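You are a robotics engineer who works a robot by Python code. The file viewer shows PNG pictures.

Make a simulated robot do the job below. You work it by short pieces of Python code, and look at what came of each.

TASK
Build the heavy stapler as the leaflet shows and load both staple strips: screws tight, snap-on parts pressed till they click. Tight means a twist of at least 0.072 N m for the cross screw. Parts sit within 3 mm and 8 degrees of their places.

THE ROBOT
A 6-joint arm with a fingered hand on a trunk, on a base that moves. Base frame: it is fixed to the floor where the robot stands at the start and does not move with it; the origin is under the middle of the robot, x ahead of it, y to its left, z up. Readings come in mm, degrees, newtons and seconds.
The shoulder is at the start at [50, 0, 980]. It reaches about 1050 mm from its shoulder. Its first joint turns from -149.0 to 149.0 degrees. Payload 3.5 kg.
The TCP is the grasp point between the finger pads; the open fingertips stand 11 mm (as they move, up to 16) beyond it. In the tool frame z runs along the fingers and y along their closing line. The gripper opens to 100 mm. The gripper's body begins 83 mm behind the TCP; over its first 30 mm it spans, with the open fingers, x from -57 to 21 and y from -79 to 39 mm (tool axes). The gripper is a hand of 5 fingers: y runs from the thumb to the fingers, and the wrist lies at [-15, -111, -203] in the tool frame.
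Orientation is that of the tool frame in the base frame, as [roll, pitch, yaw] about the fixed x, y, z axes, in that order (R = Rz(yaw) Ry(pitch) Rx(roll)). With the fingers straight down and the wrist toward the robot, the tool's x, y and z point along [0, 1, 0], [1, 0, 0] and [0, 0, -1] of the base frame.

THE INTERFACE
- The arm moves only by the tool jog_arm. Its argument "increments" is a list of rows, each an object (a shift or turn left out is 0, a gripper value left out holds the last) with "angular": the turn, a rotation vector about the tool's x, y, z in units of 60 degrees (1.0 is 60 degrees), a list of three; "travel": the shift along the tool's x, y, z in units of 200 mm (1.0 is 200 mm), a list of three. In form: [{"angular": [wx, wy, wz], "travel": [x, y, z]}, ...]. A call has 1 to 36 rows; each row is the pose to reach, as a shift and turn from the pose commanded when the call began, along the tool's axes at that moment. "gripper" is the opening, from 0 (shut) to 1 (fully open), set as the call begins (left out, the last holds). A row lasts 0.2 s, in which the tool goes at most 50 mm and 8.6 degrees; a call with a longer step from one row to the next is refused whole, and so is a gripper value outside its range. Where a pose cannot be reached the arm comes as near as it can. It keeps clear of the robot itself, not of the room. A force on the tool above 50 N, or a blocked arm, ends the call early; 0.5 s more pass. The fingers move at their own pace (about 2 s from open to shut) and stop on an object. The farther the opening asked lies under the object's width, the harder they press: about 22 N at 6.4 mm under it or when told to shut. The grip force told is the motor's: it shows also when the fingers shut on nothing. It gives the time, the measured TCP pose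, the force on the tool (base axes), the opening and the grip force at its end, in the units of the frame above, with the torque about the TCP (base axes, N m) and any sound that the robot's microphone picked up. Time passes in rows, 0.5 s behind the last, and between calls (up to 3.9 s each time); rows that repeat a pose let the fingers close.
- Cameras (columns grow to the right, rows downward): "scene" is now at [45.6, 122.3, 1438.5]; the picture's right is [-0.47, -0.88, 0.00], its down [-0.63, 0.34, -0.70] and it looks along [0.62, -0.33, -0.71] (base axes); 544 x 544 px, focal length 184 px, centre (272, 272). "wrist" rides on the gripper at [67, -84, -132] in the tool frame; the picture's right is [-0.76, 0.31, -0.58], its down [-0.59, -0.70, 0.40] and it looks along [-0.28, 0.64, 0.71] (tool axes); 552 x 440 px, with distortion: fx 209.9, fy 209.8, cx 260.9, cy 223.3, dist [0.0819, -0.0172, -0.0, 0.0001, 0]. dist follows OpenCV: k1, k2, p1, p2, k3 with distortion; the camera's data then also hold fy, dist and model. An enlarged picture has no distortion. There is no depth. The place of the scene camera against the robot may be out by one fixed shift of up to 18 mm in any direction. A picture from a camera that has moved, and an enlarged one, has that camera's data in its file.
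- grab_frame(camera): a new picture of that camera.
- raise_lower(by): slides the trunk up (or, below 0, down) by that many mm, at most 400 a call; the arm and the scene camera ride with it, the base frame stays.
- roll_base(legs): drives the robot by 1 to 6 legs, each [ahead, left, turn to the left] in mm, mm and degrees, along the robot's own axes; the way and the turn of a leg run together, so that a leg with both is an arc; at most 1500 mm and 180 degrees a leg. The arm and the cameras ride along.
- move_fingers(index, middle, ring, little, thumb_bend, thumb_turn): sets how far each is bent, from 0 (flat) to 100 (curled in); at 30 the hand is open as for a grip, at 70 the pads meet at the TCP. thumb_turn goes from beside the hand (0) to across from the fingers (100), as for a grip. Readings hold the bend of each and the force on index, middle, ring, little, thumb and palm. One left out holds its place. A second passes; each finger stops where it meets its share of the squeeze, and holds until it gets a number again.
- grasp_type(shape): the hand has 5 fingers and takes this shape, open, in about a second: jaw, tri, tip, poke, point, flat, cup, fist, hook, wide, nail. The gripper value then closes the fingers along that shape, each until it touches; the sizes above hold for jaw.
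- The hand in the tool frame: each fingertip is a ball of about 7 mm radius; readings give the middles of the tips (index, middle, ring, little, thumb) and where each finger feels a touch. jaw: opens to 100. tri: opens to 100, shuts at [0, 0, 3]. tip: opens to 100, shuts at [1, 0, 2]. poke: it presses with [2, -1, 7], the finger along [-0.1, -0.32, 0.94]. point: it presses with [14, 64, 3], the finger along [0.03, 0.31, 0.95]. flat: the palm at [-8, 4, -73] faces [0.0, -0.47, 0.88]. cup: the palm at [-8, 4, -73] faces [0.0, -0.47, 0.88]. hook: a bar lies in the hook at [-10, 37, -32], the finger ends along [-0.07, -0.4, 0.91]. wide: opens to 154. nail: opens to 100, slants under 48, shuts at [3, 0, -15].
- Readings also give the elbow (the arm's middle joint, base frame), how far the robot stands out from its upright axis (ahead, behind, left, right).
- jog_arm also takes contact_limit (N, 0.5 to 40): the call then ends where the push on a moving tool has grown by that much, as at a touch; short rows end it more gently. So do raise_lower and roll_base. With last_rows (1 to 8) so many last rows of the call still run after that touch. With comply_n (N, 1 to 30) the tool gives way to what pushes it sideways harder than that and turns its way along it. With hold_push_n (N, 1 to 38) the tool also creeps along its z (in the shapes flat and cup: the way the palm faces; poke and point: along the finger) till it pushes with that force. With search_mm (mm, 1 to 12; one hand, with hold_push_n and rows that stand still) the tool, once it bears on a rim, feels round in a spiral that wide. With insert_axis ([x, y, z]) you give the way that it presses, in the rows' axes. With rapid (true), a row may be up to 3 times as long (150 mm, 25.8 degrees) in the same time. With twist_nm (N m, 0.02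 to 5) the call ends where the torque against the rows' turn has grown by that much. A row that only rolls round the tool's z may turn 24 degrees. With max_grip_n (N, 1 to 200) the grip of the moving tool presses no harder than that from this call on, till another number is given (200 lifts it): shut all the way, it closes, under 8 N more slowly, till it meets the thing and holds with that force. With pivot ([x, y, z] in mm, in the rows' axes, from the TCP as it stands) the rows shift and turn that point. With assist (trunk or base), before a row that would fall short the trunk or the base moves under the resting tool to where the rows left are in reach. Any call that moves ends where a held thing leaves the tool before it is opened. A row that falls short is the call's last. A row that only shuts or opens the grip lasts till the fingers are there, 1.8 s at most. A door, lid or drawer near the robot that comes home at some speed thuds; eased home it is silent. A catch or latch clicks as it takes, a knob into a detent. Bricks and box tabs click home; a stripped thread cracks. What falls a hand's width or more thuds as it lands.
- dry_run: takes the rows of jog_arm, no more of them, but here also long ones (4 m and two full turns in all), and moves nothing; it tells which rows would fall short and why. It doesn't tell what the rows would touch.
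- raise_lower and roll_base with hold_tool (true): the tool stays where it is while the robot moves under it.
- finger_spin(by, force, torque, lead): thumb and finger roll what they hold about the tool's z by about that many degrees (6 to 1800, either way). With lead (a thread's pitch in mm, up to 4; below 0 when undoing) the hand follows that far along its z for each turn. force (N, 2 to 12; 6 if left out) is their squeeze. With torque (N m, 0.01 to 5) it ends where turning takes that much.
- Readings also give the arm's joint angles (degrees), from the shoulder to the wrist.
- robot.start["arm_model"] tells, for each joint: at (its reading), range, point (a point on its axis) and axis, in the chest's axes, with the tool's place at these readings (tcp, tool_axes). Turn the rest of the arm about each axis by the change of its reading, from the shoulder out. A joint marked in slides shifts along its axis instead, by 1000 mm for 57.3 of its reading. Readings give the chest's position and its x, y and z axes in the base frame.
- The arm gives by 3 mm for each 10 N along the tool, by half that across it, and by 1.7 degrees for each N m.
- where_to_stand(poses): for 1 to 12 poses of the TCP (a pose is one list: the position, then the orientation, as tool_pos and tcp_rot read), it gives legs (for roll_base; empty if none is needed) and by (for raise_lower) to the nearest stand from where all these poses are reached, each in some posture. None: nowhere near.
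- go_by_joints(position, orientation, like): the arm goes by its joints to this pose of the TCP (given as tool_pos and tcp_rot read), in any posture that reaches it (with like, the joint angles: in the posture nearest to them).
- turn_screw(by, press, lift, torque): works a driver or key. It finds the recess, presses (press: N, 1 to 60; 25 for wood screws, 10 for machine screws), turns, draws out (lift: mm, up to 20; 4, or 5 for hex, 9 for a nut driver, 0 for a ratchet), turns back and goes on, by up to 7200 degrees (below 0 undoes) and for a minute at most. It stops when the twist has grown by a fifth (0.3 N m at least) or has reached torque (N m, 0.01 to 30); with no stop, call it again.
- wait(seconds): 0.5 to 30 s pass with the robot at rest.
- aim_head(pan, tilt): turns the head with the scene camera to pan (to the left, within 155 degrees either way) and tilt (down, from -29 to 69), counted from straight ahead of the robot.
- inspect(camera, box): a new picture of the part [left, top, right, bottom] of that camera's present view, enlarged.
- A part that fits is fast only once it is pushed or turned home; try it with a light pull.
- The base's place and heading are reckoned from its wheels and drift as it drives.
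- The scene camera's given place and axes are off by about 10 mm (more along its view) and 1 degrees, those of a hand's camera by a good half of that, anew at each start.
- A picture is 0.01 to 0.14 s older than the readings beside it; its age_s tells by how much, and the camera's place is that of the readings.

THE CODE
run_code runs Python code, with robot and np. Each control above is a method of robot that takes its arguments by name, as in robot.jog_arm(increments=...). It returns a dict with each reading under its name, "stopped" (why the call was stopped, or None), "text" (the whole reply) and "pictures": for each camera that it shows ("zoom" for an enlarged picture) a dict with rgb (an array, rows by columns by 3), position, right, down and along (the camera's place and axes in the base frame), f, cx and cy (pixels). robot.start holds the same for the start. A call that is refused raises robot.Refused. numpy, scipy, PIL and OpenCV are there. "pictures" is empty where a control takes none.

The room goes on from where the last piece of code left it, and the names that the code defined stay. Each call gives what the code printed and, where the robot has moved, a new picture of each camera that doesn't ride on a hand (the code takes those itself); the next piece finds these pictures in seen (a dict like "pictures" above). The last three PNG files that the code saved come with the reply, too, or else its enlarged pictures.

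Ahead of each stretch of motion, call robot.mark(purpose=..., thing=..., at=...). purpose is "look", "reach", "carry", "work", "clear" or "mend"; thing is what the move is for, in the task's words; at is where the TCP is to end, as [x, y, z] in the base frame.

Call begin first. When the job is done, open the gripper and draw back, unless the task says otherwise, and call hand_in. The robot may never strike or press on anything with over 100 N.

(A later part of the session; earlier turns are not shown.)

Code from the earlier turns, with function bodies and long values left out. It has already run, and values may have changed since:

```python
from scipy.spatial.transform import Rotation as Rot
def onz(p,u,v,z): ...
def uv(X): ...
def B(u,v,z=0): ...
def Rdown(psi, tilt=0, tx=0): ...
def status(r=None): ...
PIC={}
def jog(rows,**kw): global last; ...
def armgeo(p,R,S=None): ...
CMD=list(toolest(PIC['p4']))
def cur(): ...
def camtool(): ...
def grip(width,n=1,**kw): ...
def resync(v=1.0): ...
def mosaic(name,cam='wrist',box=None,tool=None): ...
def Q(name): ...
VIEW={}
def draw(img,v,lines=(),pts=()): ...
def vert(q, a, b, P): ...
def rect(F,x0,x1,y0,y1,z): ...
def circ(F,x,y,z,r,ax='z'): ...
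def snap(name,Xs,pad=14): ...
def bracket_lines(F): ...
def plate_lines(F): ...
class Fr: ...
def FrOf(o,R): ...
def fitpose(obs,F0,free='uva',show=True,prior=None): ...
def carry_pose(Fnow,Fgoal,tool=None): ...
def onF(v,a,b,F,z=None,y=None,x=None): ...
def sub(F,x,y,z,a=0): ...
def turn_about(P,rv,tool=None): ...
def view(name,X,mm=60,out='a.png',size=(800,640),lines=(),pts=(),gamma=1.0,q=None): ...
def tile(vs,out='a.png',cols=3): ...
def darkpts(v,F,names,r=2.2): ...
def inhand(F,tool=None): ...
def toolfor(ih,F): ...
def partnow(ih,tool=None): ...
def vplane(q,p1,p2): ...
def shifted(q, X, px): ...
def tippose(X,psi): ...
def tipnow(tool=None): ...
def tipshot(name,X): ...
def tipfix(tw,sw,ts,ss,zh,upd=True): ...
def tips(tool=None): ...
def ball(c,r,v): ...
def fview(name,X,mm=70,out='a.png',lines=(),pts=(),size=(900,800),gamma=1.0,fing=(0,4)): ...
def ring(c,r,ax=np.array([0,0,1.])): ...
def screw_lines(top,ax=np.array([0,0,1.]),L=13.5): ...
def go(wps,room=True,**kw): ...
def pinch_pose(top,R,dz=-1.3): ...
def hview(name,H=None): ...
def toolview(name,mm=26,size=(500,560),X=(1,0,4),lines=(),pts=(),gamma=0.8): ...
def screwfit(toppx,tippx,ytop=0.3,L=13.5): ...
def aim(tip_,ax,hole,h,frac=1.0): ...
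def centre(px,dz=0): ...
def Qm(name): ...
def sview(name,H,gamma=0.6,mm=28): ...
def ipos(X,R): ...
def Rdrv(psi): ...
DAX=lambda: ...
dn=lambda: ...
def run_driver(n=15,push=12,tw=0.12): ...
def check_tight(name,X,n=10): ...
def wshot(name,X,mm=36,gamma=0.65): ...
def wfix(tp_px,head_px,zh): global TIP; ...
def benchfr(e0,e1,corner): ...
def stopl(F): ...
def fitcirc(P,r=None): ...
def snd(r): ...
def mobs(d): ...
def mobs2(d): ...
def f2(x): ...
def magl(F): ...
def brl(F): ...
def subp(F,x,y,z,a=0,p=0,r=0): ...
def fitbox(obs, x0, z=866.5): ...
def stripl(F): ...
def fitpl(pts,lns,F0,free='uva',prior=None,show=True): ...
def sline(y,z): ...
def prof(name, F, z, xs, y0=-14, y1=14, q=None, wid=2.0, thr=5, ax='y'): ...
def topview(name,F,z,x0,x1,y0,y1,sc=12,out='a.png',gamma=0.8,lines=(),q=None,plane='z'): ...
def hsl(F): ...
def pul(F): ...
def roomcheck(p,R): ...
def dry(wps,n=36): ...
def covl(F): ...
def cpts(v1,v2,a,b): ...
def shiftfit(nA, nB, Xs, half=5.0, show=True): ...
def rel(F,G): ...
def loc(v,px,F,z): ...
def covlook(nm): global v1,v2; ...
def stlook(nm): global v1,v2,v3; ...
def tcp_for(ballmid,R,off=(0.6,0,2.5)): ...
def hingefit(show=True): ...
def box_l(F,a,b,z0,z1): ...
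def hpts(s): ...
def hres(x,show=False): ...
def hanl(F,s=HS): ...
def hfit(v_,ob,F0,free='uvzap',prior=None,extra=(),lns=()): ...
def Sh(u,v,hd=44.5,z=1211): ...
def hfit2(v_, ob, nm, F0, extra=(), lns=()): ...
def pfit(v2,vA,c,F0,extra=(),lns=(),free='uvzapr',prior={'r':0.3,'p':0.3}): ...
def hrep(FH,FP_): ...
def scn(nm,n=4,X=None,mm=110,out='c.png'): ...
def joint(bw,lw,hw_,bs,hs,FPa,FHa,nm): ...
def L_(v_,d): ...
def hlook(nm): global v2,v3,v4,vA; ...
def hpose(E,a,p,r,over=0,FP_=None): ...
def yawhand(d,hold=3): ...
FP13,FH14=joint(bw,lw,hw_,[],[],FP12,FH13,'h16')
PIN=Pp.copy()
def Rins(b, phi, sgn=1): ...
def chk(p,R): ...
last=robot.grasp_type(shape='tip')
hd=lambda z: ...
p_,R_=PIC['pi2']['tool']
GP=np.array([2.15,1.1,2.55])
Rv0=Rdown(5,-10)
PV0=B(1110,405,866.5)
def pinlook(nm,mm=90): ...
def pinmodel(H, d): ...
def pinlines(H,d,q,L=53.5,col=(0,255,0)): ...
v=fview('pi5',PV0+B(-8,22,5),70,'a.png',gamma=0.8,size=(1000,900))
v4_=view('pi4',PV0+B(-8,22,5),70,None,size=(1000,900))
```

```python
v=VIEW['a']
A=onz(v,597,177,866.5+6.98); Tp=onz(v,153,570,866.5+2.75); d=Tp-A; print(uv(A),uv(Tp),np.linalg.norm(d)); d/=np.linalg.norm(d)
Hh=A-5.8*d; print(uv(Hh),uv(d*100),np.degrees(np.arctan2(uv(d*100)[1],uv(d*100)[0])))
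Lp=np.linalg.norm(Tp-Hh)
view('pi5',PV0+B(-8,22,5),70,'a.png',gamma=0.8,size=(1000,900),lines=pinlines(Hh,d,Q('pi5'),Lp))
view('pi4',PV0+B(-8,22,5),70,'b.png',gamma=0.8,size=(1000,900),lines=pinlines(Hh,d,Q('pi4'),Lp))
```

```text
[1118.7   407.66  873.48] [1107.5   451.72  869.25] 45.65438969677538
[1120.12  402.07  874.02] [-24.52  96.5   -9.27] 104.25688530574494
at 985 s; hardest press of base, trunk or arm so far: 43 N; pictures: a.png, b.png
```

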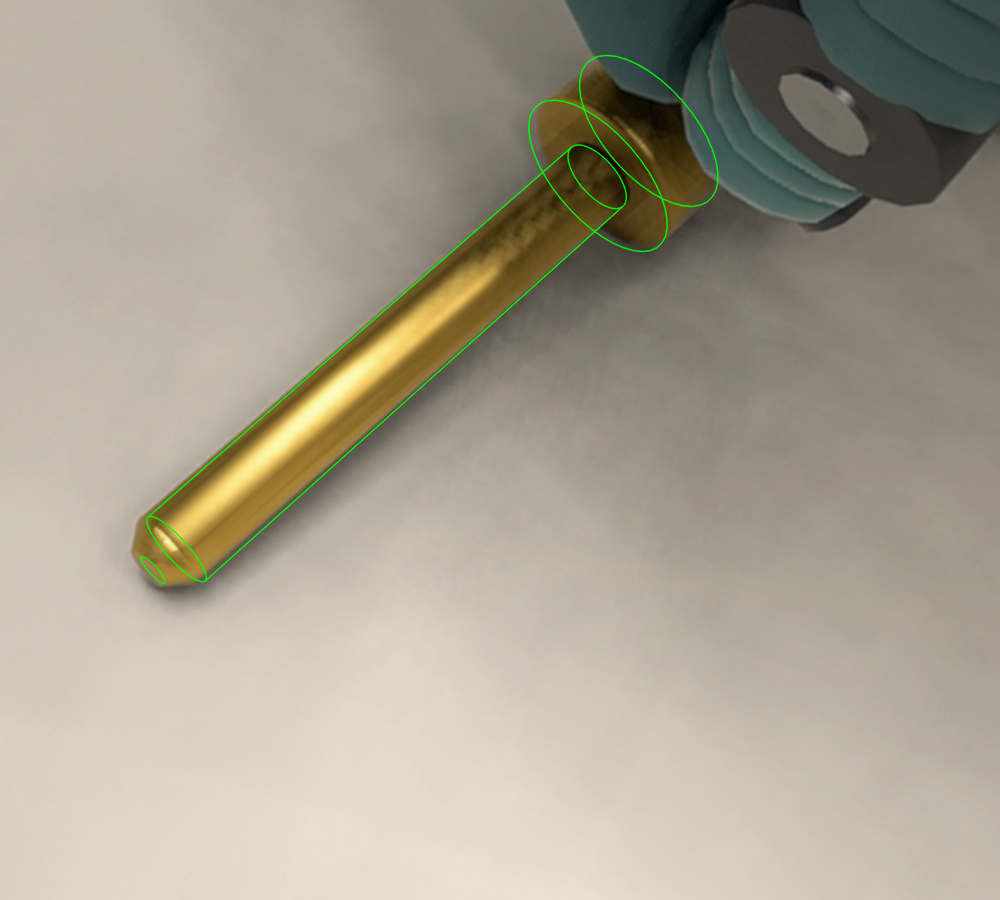

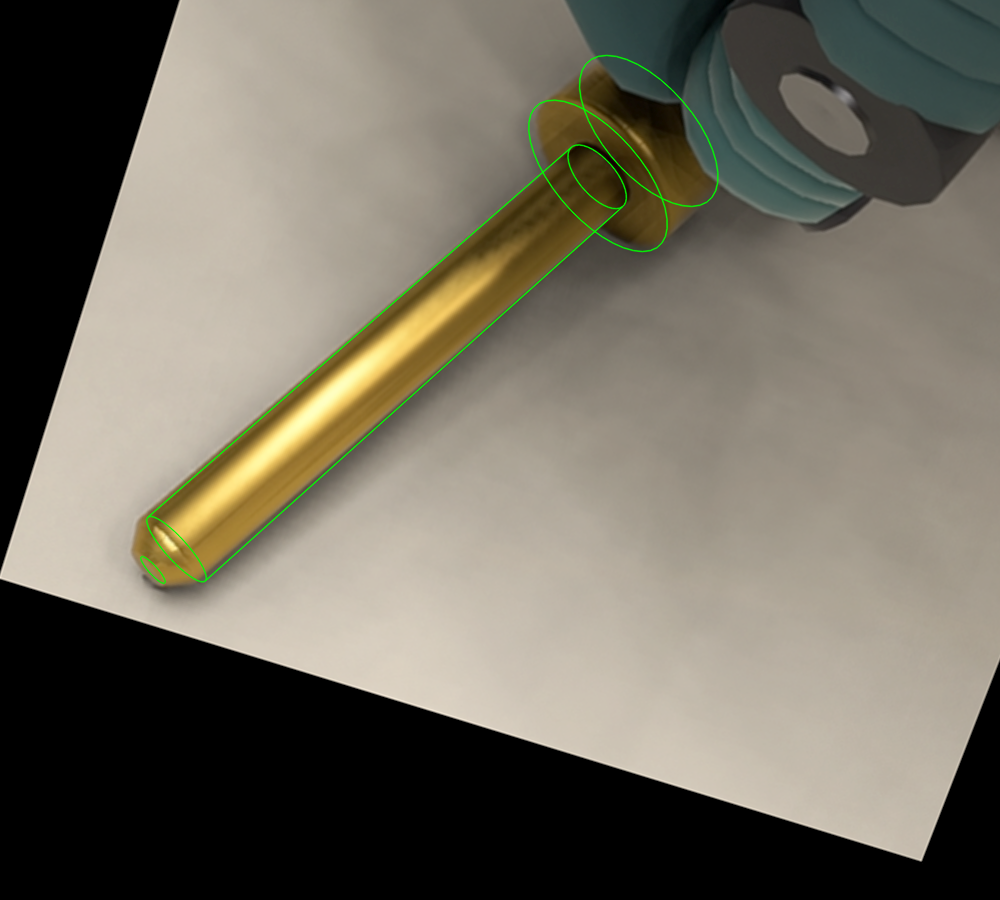

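```python
PH=Hh+2.9*d; PH[2]=866.5+6.9; PD=d.copy()
Rn=Rdown(14.3,0)
pn=PH-Rn@np.array([2.0,0,0]); pn[2]=866.5+40
robot.mark(purpose='mend',thing='hinge pin',at=[float(x) for x in (pn+np.array([0,0,-33.]))])
go([(CMD[0]+np.array([0,0,8.]),CMD[1].copy()),(pn,Rn)],step=10,blend=6,quiet=True)
last=robot.grasp_type(shape='nail'); resync(); print(last['fingertips'])
grip(26,n=1,max_grip_n=200); status(); print(last['fingertips'])
snap('pi6',[PH+B(a,b,c) for a in (-35,35) for b in (-20,55) for c in (0,40)])
v=fview('pi6',PH+B(0,8,18),90,'a.png',gamma=0.7,size=(1100,1000),lines=pinlines(Hh,PD,Q('pi6'),Lp))
```

```text
[[0.1, 54.4, 0.4], [-9.0, -11.8, -32.1], [-24.0, -16.4, -41.1], [-32.8, -16.4, -49.3], [-0.1, -56.0, 3.6]]
t 988.6 uv [1119.63  403.23  907.3 ] psi 14.2 zaxis [  0.1  -0.1 -57.3] F [ 0.17 -0.38  0.1 ] T [42. -5. 10.] w 24.7 gf 0.0 ff [0.1, 0.0, 0.0, 0.0, 0.0, 0.1] J [-18.2, 82.2, 0.0, 15.1, -31.5, -59.7, 59.1] stop None {}
[[3.2, 18.1, -15.3], [-7.7, -12.0, -33.5], [-24.0, -16.4, -41.1], [-32.8, -16.4, -49.3], [1.6, -20.9, -14.7]]
at 989 s; hardest press of base, trunk or arm so far: 43 N; pictures: scene, a.png
```

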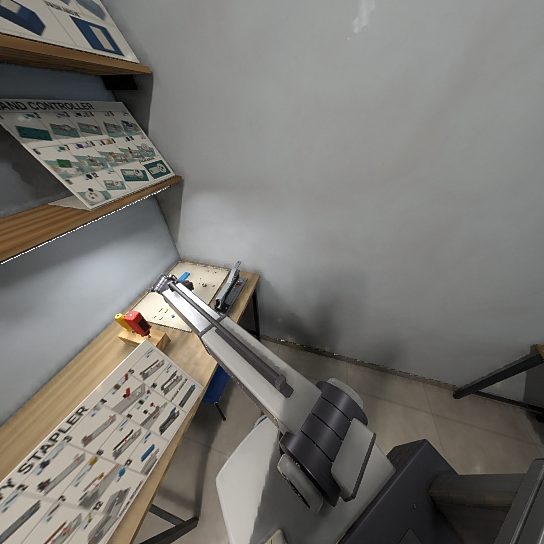

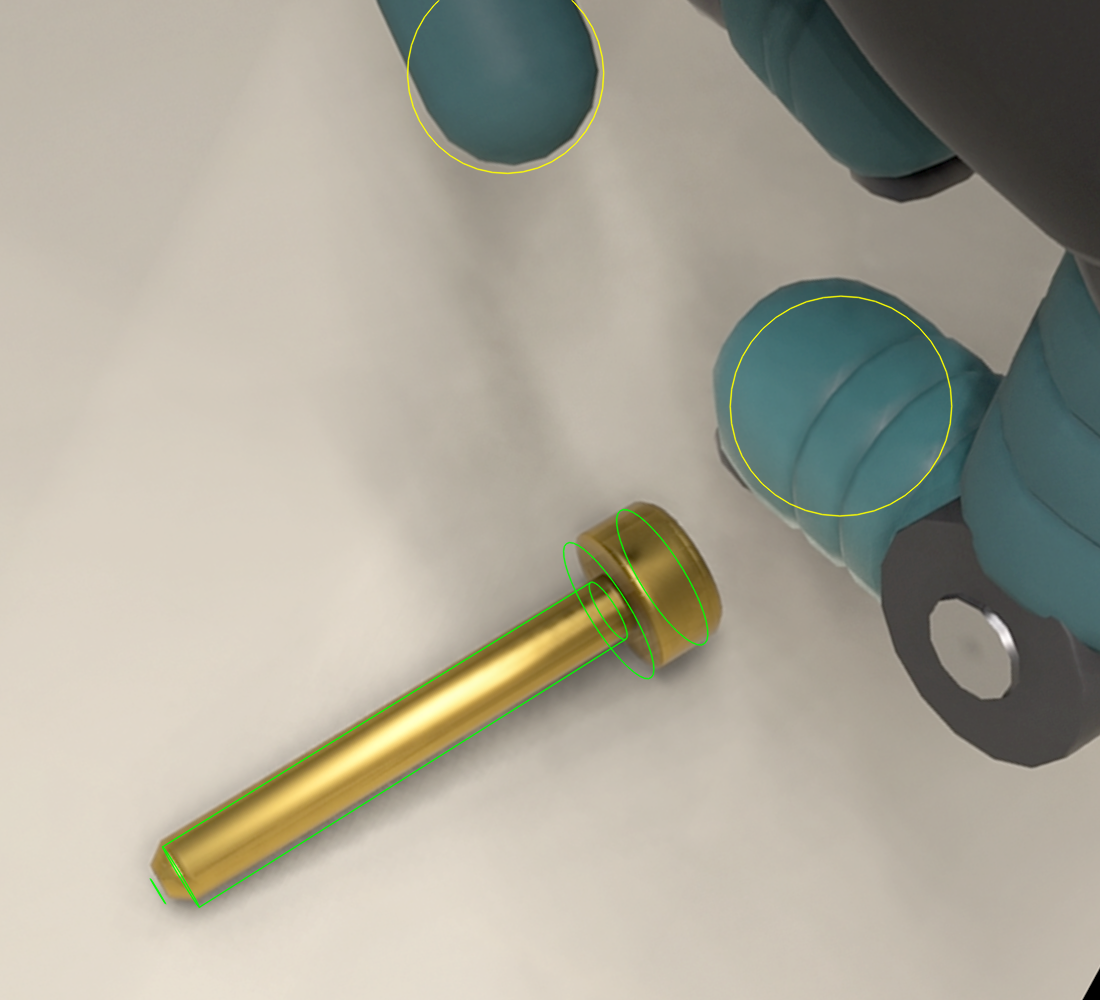

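```python
def pinlines(H,d,q,L=52,col=(0,255,0),rh=6.6,rs=2.9,th=6.0):
    c=pinmodel(H,d); o=np.array(q['position']); out=[(c(0,rh),col),(c(th,rh),col),(c(th,rs),col),(c(L-2.2,rs),col),(c(L,1.3),col)]
    n=np.cross(d,H+d*25-o); n/=np.linalg.norm(n)
    for s in (-1,1): out.append(([H+d*th+s*rs*n,H+d*(L-2.2)+s*rs*n],col))
    return out
v=VIEW['a']
A=onz(v,622,600,866.5+6.6); Tp=onz(v,163,885,866.5+2.7); d=Tp-A; print(uv(A),uv(Tp),np.linalg.norm(d)); d/=np.linalg.norm(d)
Hh=A-6.0*d; Lp=np.linalg.norm(Tp-Hh); print(uv(Hh),Lp,np.degrees(np.arctan2(uv(d*100)[1],uv(d*100)[0])))
view('pi6',A+d*18,62,'a.png',gamma=0.7,size=(1100,900),lines=pinlines(Hh,d,Q('pi6'),Lp))
p_,R_=PIC['pi6']['tool']; print(uv(p_),R_.T@(Hh+3*d-p_),R_.T@d)
```

```text
[1119.61  406.    873.1 ] [1107.96  451.19  869.2 ] 46.83324722985557
[1121.1   400.21  873.6 ] 52.833247229855594 104.45347773680051
[1120.12  402.72  906.66] [ 0.37  0.24 33.31] [ 1.   -0.01  0.08]
at 989 s; hardest press of base, trunk or arm so far: 43 N; pictures: a.png
```

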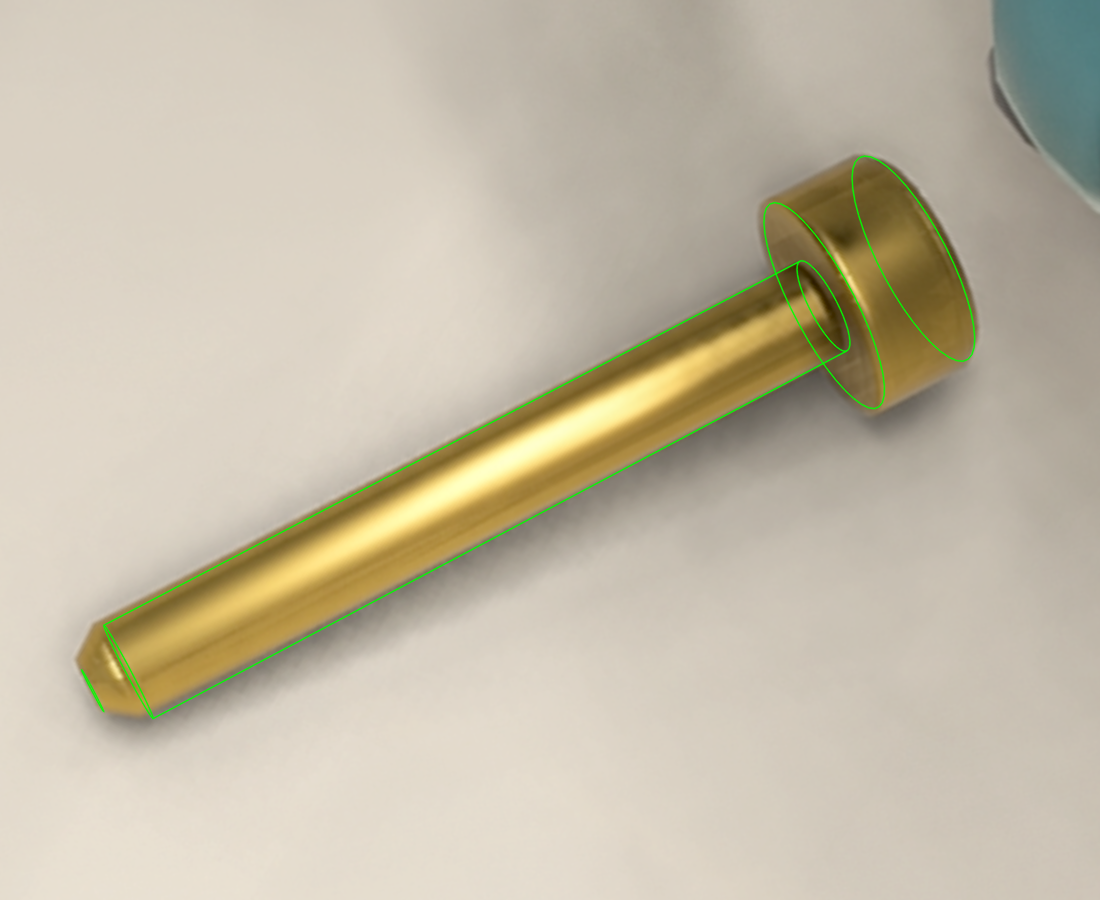

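```python
PH=Hh+3*d; PD=d.copy()
pn=CMD[0]+R_@np.array([-2.1,0.9,0]); pn[2]=866.5-1.5
go([(pn+np.array([0,0,14.]),CMD[1].copy())],step=15,quiet=True)
go([(pn,CMD[1].copy())],step=6,hold=1,contact_limit=3.0)
print(last['fingertips'],last.get('touch'))
snap('pi7',[PH+B(a,b,c) for a in (-35,35) for b in (-20,55) for c in (0,30)])
v=fview('pi7',PH+PD*15,75,'a.png',gamma=0.7,size=(1100,900),lines=pinlines(Hh,PD,Q('pi7'),Lp))
```

```text
t 991.0 uv [1120.77  400.95  866.  ] psi 14.2 zaxis [  0.1  -0.1 -57.3] F [ 0.52  0.15 -0.6 ] T [ 0.  0. 20.] w 25.8 gf 0.0 ff [0.0, 0.0, 0.0, 0.1, 0.0, 0.1] J [-18.1, 79.1, 0.0, 15.5, -32.5, -57.0, 61.0] stop None {}
   cmd [1121.03  401.07  865.32] meas-cmd [-1.24  0.43  0.83] [ 0.04 -0.01 -0.  ]
[[3.5, 20.4, -12.8], [-7.5, -10.9, -32.0], [-24.0, -16.4, -41.1], [-34.1, -16.1, -48.0], [1.6, -20.9, -14.7]] None
at 991 s; hardest press of base, trunk or arm so far: 43 N; pictures: scene, a.png
```

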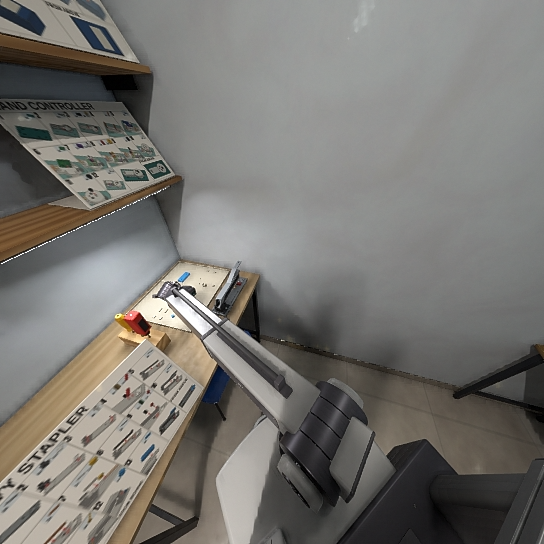

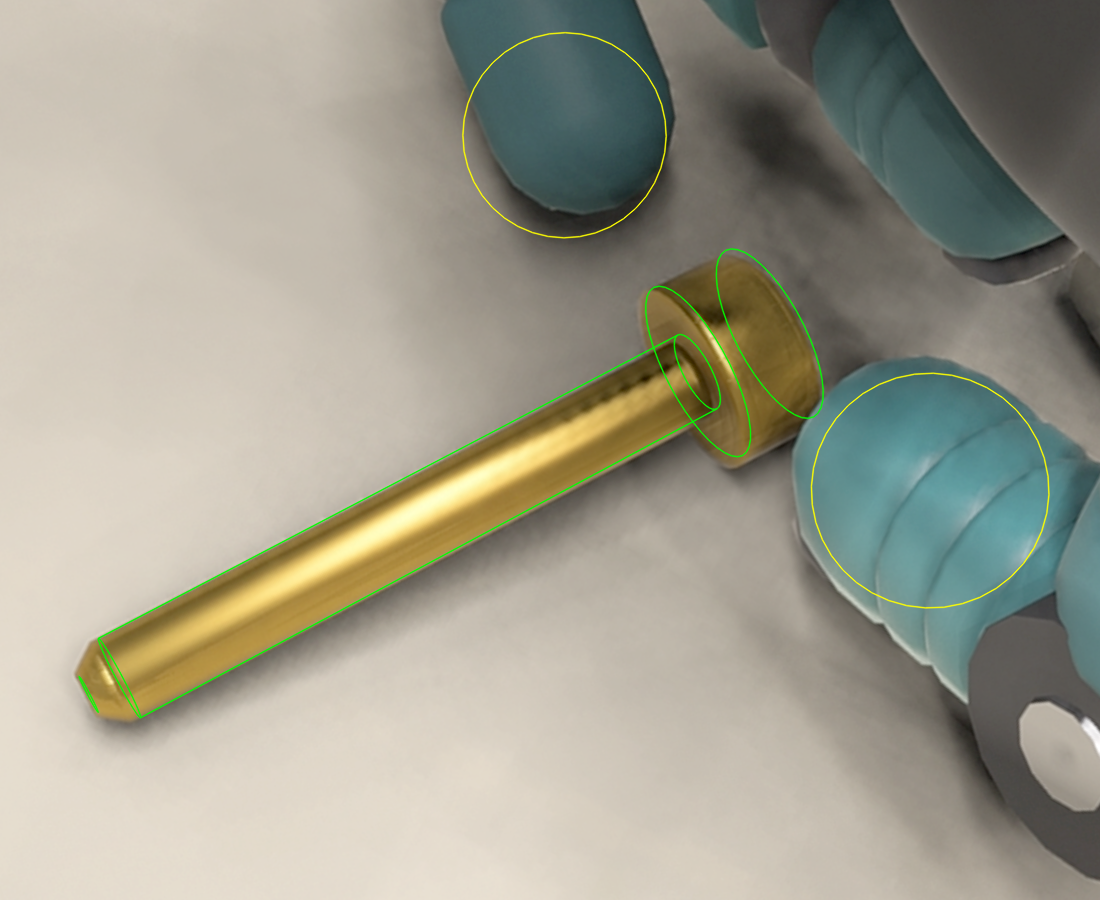

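```python
p_,R_=PIC['pi7']['tool']; print(R_.T@(Hh+3.4*PD-p_))
jog([{'travel':[1.1/200,0,0]}]*4,hold_push_n=3); resync(); status(); print(last['fingertips'],last.get('touch'))
```

```text
[ 2.53 -0.14 -8.  ]
t 992.1 uv [1120.58  402.33  862.3 ] psi 14.2 zaxis [  0.1  -0.1 -57.3] F [-0.22 -0.04 -0.7 ] T [ 25. -32. -20.] w 25.8 gf 0.1 ff [0.1, 0.0, 0.0, 0.0, 0.1, 0.0] J [-18.1, 78.8, 0.0, 15.6, -32.6, -56.8, 61.2] stop None {}
[[3.5, 20.4, -12.8], [-7.5, -10.9, -32.0], [-24.0, -16.4, -41.1], [-34.1, -16.1, -48.0], [1.6, -20.9, -14.7]] None
at 992 s; hardest press of base, trunk or arm so far: 43 N; pictures: scene
```

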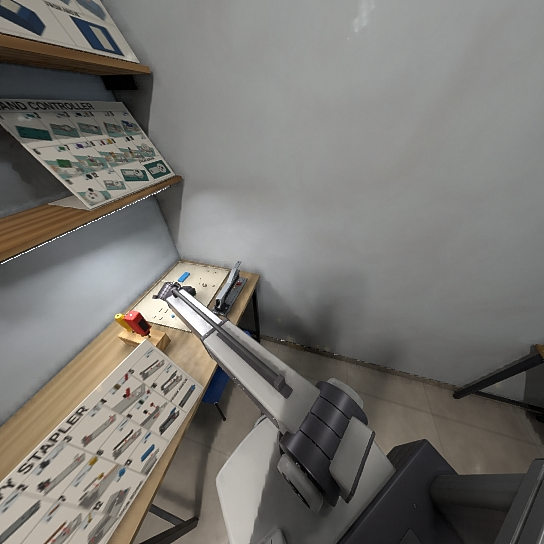

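```python
jog([{'travel':[0,0,0]}]*5,hold_push_n=3); resync(); status(); print(last['fingertips'],last.get('touch'))
```

```text
t 993.3 uv [1122.    402.29  858.3 ] psi 14.1 zaxis [  0.4   0.1 -57.3] F [0.11 0.84 3.1 ] T [ 37. -47.   0.] w 25.8 gf 0.0 ff [3.1, 0.0, 0.0, 0.0, 0.1, 0.0] J [-18.1, 78.5, 0.0, 15.6, -32.8, -56.5, 61.4] stop None {}
[[2.6, 19.6, -14.2], [-7.5, -10.9, -32.0], [-24.0, -16.4, -41.1], [-34.1, -16.1, -48.0], [1.6, -20.9, -14.7]] [[6.1, 19.2, -5.4], None, None, None, None]
at 993 s; hardest press of base, trunk or arm so far: 43 N; pictures: scene
```

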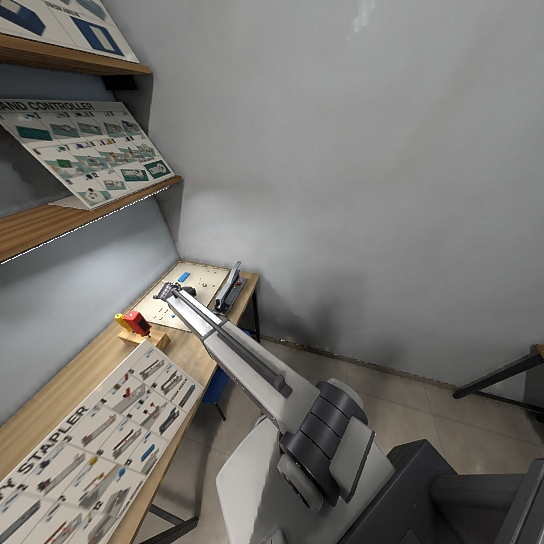

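```python
snap('pi8',[PH+B(a,b,c) for a in (-35,35) for b in (-20,55) for c in (0,30)])
print([uv(x) for x in (PIC['pi8']['tool'][0],CMD[0],cur()[0])])
v=fview('pi8',PH+PD*15,75,'a.png',gamma=0.7,size=(1100,900),lines=pinlines(Hh,PD,Q('pi8'),Lp))
```

```text
[array([1121.59,  402.63,  858.53]), array([1121.59,  402.63,  858.53]), array([1122.  ,  402.29,  858.3 ])]
at 993 s; hardest press of base, trunk or arm so far: 43 N; pictures: a.png
```

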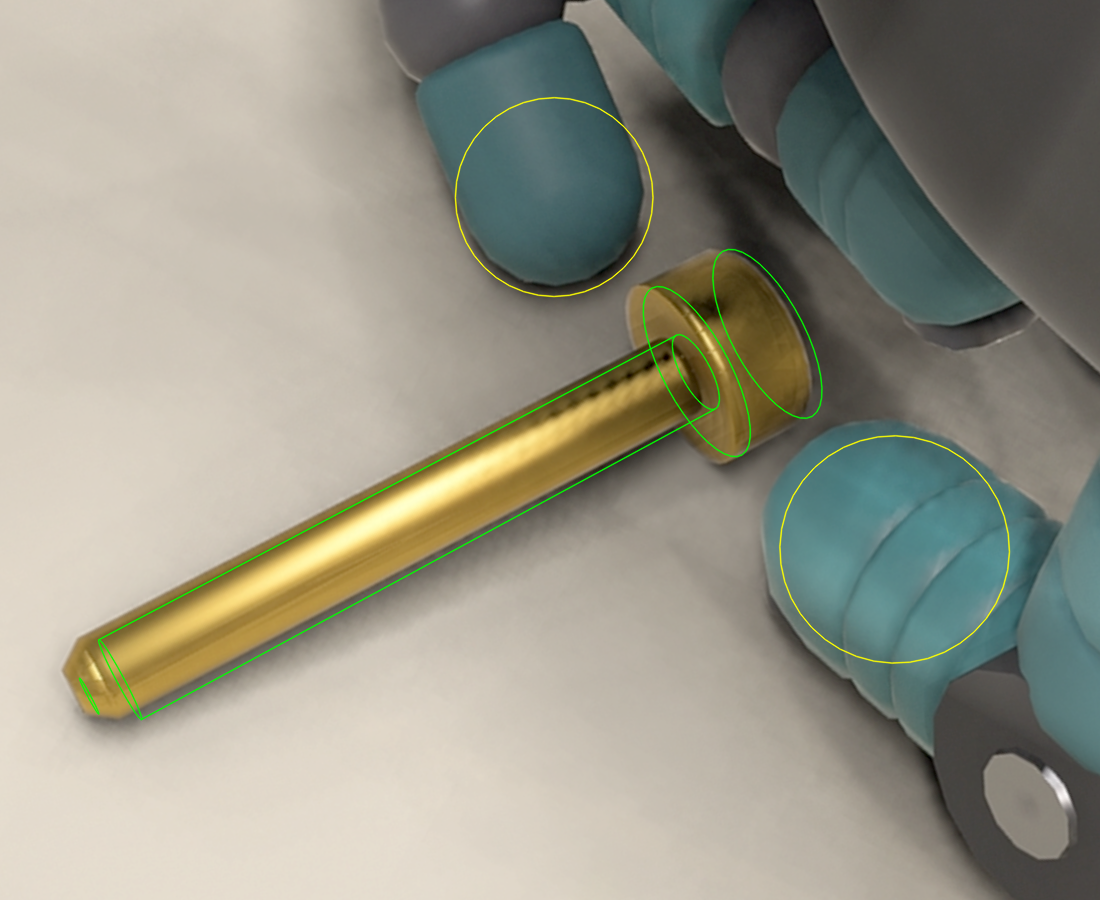

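```python
v=VIEW['a']; p_,R_=PIC['pi8']['tool']
for zf in (-5.4,-6.5,-8):
    fl=p_[2]-zf
    A=onz(v,682,372,fl+6.8); Tp=onz(v,77,692,fl+2.7); d=Tp-A; L_=np.linalg.norm(d); d/=L_
    print(zf,R_.T@(A-3*d-p_),R_.T@d,L_)
```

```text
-5.4 [  0.24   1.29 -12.45] [ 1.   -0.    0.09] 47.48923678625364
-6.5 [  0.85   0.46 -13.56] [1.   0.   0.09] 47.053049703717114
-8 [  1.69  -0.67 -15.07] [1.   0.   0.09] 46.458325466063926
at 993 s; hardest press of base, trunk or arm so far: 43 N; pictures: none, as the robot has not moved
```

```python
jog([{'travel':[-1.0/200,0.5/200,-1.3/200]},{'travel':[-1.8/200,0.9/200,-1.0/200]},{'travel':[-1.8/200,0.9/200,0.]}]); status(); print(last['fingertips'],last.get('touch'))
jog([{'travel':[0,0,0]}]*3,gripper=0.0,max_grip_n=8,hold_push_n=3); resync(); status(); print(last['fingertips'],last.get('touch'))
snap('pi9',[PH+B(a,b,c) for a in (-35,35) for b in (-20,55) for c in (0,30)])
v=fview('pi9',PH+PD*15,75,'a.png',gamma=0.7,size=(1100,900),lines=pinlines(Hh,PD,Q('pi9'),Lp))
```

```text
t 994.4 uv [1122.38  401.32  859.3 ] psi 14.2 zaxis [  0.4   0.  -57.3] F [-1.95  1.53  5.  ] T [ 32. -89.  70.] w 24.7 gf 0.0 ff [5.0, 0.1, 0.0, 0.0, 0.1, 0.1] J [-18.0, 78.5, 0.0, 15.5, -32.8, -56.3, 61.3] stop None {}
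[[2.6, 19.6, -14.2], [-7.5, -10.9, -32.0], [-24.0, -16.4, -41.1], [-34.1, -16.1, -48.0], [1.6, -20.9, -14.7]] [[6.2, 18.5, -4.4], None, None, None, None]
t 996.7 uv [1122.27  400.98  857.2 ] psi 14.1 zaxis [  0.4   0.1 -57.3] F [-1.23  1.58  4.  ] T [-24. -18.  20.] w 7.8 gf 8.0 ff [12.6, 0.0, 0.0, 0.0, 10.5, 0.0] J [-18.0, 78.5, 0.0, 15.6, -32.7, -56.3, 61.3] stop None {}
[[4.1, 10.9, -15.1], [-8.2, -16.3, -47.9], [-22.9, -18.8, -53.9], [-32.1, -16.8, -63.0], [2.8, -12.3, -15.0]] [[3.6, 7.0, -14.2], None, None, None, [4.0, -7.0, -15.0]]
at 997 s; hardest press of base, trunk or arm so far: 43 N; pictures: scene, a.png
```

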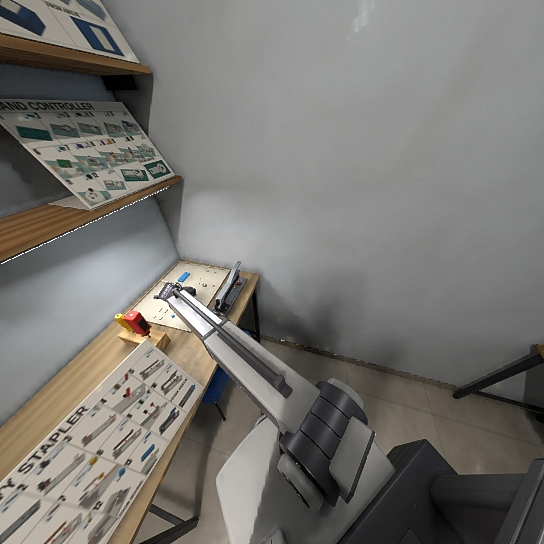

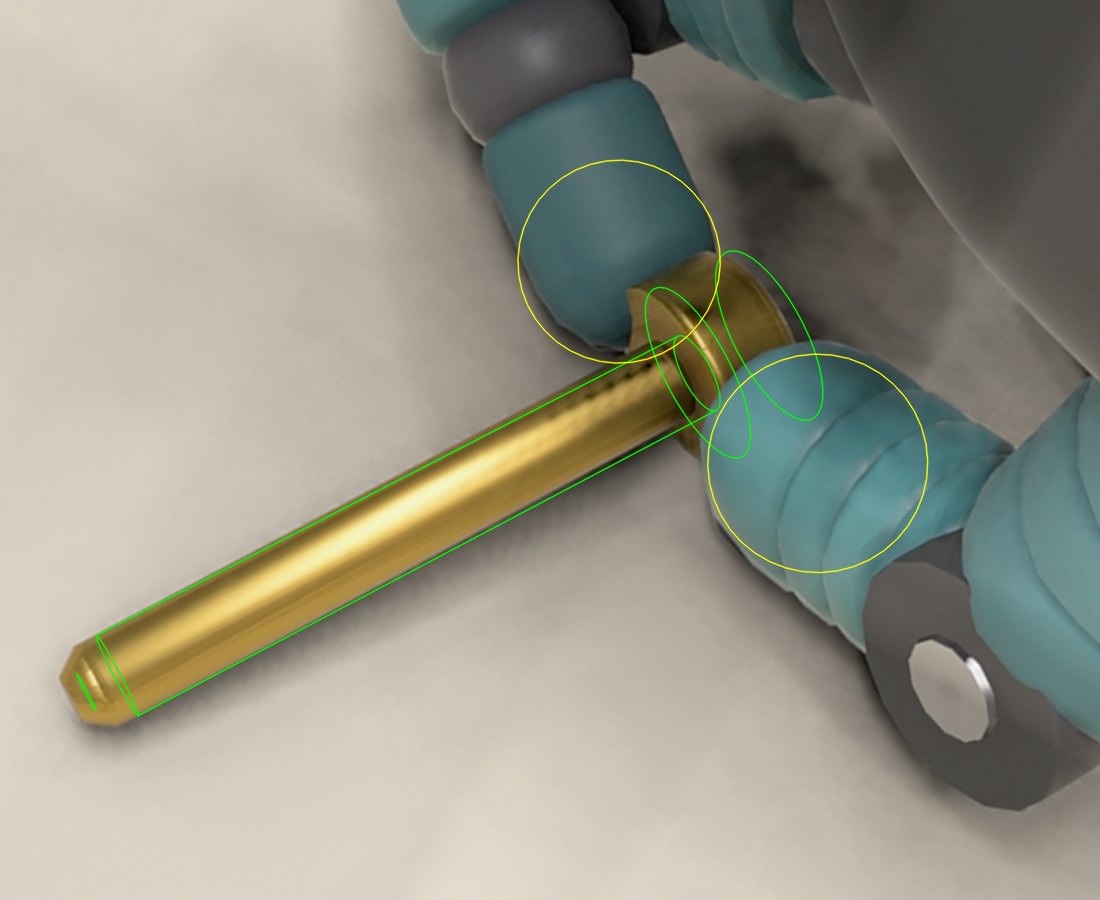

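```python
robot.mark(purpose='carry',thing='hinge pin',at=[float(x) for x in FP13(29.6,-75,32.4)])
go([(CMD[0]+np.array([0,0,32.]),CMD[1].copy())],step=8,hold=1,ease=False)
print(last['fingertips'],last.get('touch'))
GP=np.array([3.8,0,-14.6])
pinlook('pi10',mm=85)
p_,R_=PIC['pi10']['tool']
H_=p_+R_@np.array([-0.7,0,-14.6]); d_=R_@np.array([0.996,0,0.087])
v=fview('pi10',H_+d_*20,75,'a.png',gamma=0.7,size=(1100,900),lines=pinlines(H_,d_,Q('pi10'),53.5,rh=7))
```

```text
t 998.1 uv [1121.61  400.84  888.7 ] psi 14.2 zaxis [  0.3  -0.  -57.3] F [ 0.86  0.03 -0.3 ] T [ 18.  26. -50.] w 7.3 gf 8.0 ff [8.5, 0.1, 0.0, 0.1, 8.5, 0.0] J [-18.0, 80.8, 0.0, 15.2, -31.9, -58.4, 59.9] stop None {}
   cmd [1122.07  400.83  889.01] meas-cmd [-1.18 -0.25 -0.62] [-0.14  0.09 -0.01]
[[4.1, 10.9, -15.1], [-8.3, -15.0, -48.3], [-22.9, -18.4, -54.7], [-32.1, -16.8, -63.0], [2.8, -12.3, -15.0]] [[4.3, 7.7, -15.0], None, None, None, [2.3, -6.9, -15.2]]
at 998 s; hardest press of base, trunk or arm so far: 43 N; pictures: scene, c.png, a.png
```

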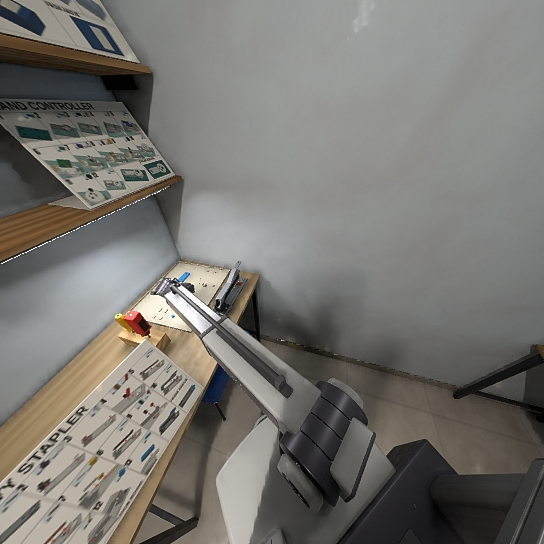

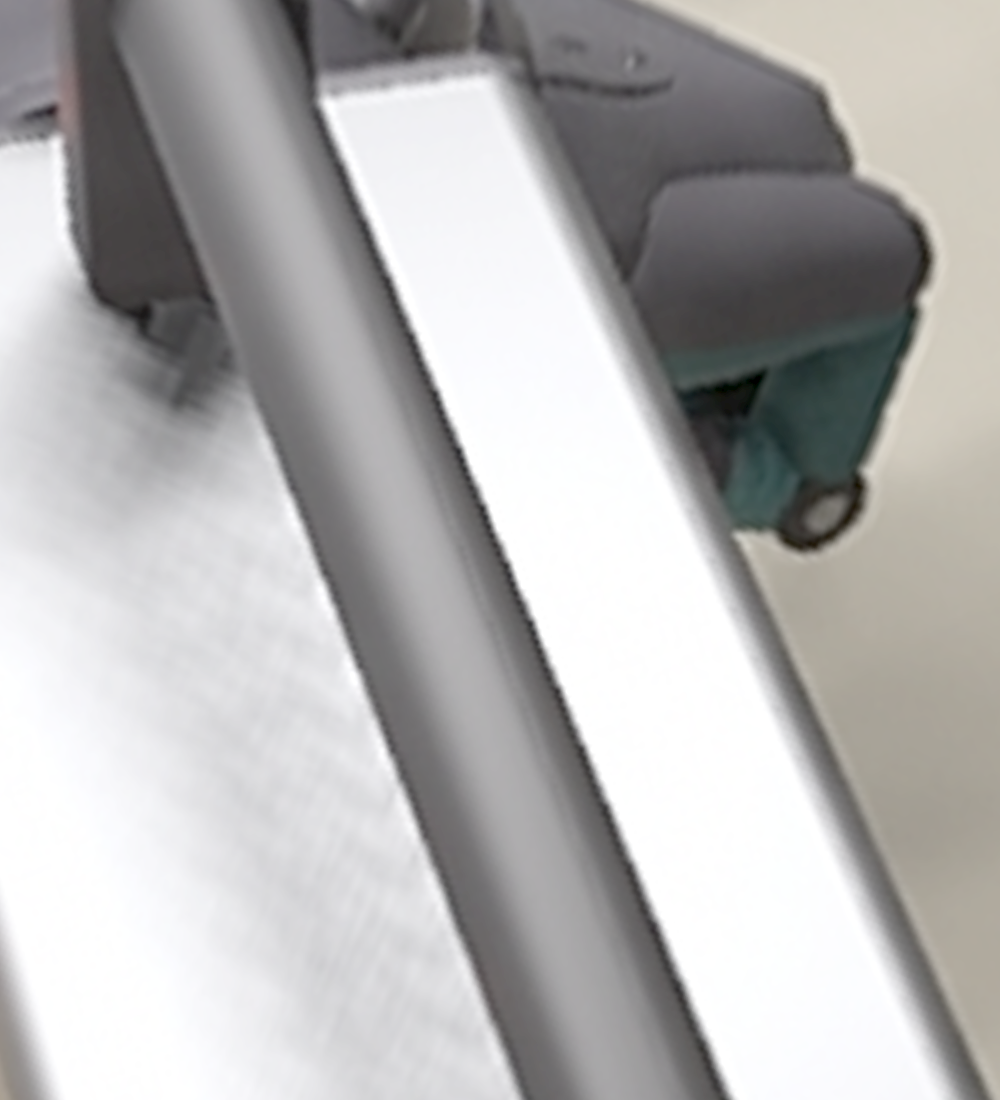

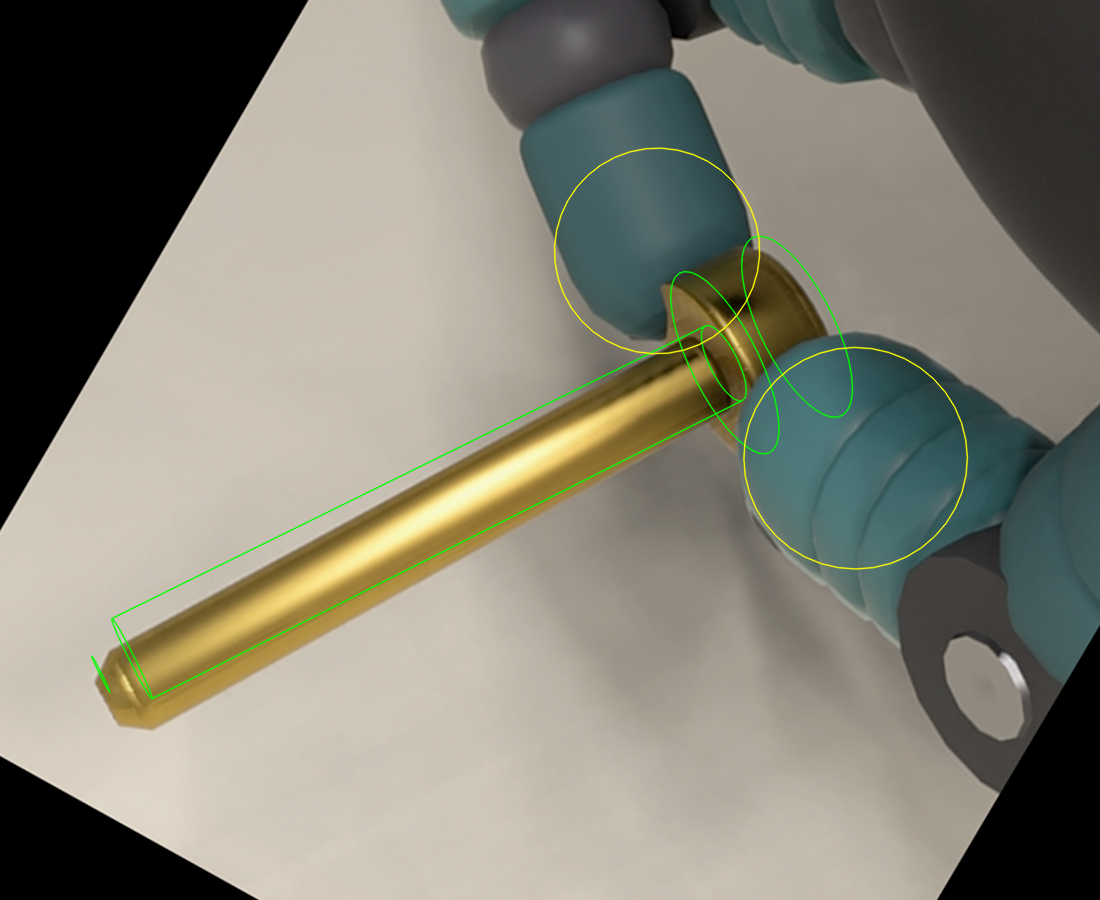

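```python
GP=np.array([2.7,0.2,-14.4])
Ri=Rins(7.5,-30); pi_=tcp_for(FP13(29.6,-83,32.4),Ri,GP)
print(armgeo(pi_,Ri),armgeo(tcp_for(FP13(29.6,-27,32.4),Ri,GP),Ri))
Rm=Rins(4,-12)
wps=[(B(1112,330,972),Rdown(6,2)),(tcp_for(FP13(29.6,-10,112),Rm,GP),Rm),(tcp_for(FP13(29.6,-92,108),Ri,GP),Ri),(pi_,Ri)]
go(wps,step=28,hold=1,blend=30)
print(last['fingertips'],last.get('touch'))
def inslook(nm):
    G=CMD[0]+CMD[1]@GP
    snap(nm,[G+B(a,b,0) for a in (-20,20) for b in (-15,15)]+[FP13(a,b,c) for a in (-2,70) for b in (-45,22) for c in (0,78)],pad=4)
    view(nm,FP13(29.6,-35,32.4),115,'a.png',size=(1100,1100),gamma=0.65)
    scn(nm+'s',X=FP13(29.6,-35,32.4),mm=125,n=6)
inslook('pi11')
```

```text
{'W': array([1096.72,   69.96, 1124.5 ]), 'L': 561, 'elev': -9, 'bend': 72} {'W': array([1099.66,  125.88, 1124.28]), 'L': 601, 'elev': -8, 'bend': 73}
Traceback (most recent call last):
  File "code138", line 20, in go
    return _go0(wps,**kw)
  File "code49", line 15, in go
    m=camtool(); dp=m[0]-CMD[0]; dr=Rot.from_matrix(m[1]@CMD[1].T).as_rotvec(degrees=True)
  File "code17", line 5, in camtool
    z=robot.grab_frame(camera='wrist')['pictures']['wrist']; z['tcp']=cur(); return toolest(z)
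                                                                      ~~~^^
  File "code17", line 3, in cur
    def cur(): return np.array(last['tool_pos'],float),Rm(last['tcp_rot'])
                                                       ~~^^^^^^^^^^^^^^^^^
TypeError: 'numpy.ndarray' object is not callable
at 1002 s; hardest press of base, trunk or arm so far: 43 N; pictures: scene
```

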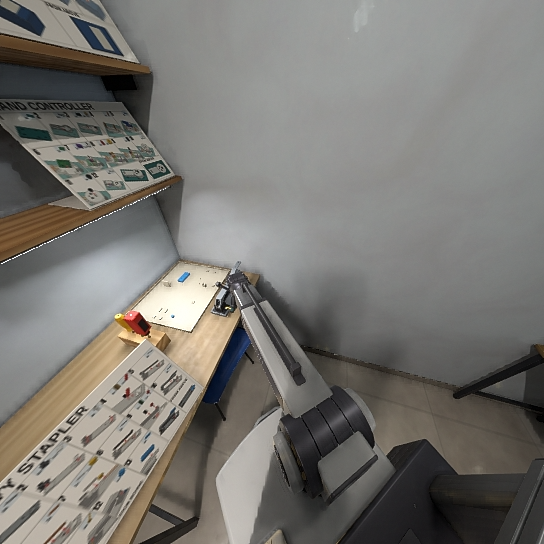

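```python
def Rm(rpy): return Rot.from_euler('xyz',rpy,degrees=True).as_matrix()
status(); print(uv(CMD[0]),uv(pi_),uv(camtool()[0]), Rot.from_matrix(cur()[1]@CMD[1].T).as_rotvec(degrees=True))
print(last['fingertips'],last.get('touch'))
def inslook(nm):
    G=CMD[0]+CMD[1]@GP
    snap(nm,[G+B(a,b,0) for a in (-20,20) for b in (-15,15)]+[FP13(a,b,c) for a in (-2,70) for b in (-45,22) for c in (0,78)],pad=4)
    view(nm,FP13(29.6,-35,32.4),115,'a.png',size=(1100,1100),gamma=0.65)
    scn(nm+'s',X=FP13(29.6,-35,32.4),mm=125,n=6)
inslook('pi11')
```

```text
t 1002.0 uv [1097.61  110.67  895.1 ] psi -2.8 zaxis [-28.    9.1 -49.2] F [-0.66 -0.13  0.2 ] T [-12.  16.  10.] w 7.4 gf 7.8 ff [8.5, 0.0, 0.0, 0.0, 8.1, 0.0] J [3.9, 81.0, 0.0, 4.8, -0.4, -71.5, 47.6] stop None {}
[1095.45  111.34  896.37] [1095.45  111.34  896.37] [1097.68  110.6   895.57] [ 0.16 -0.18  0.23]
[[5.2, 11.4, -15.0], [-7.6, -15.7, -49.4], [-22.9, -18.4, -54.7], [-32.1, -16.8, -63.0], [2.8, -12.3, -15.0]] [[4.6, 6.8, -15.0], None, None, None, [2.4, -7.7, -14.0]]
at 1002 s; hardest press of base, trunk or arm so far: 43 N; pictures: a.png, c.png
```

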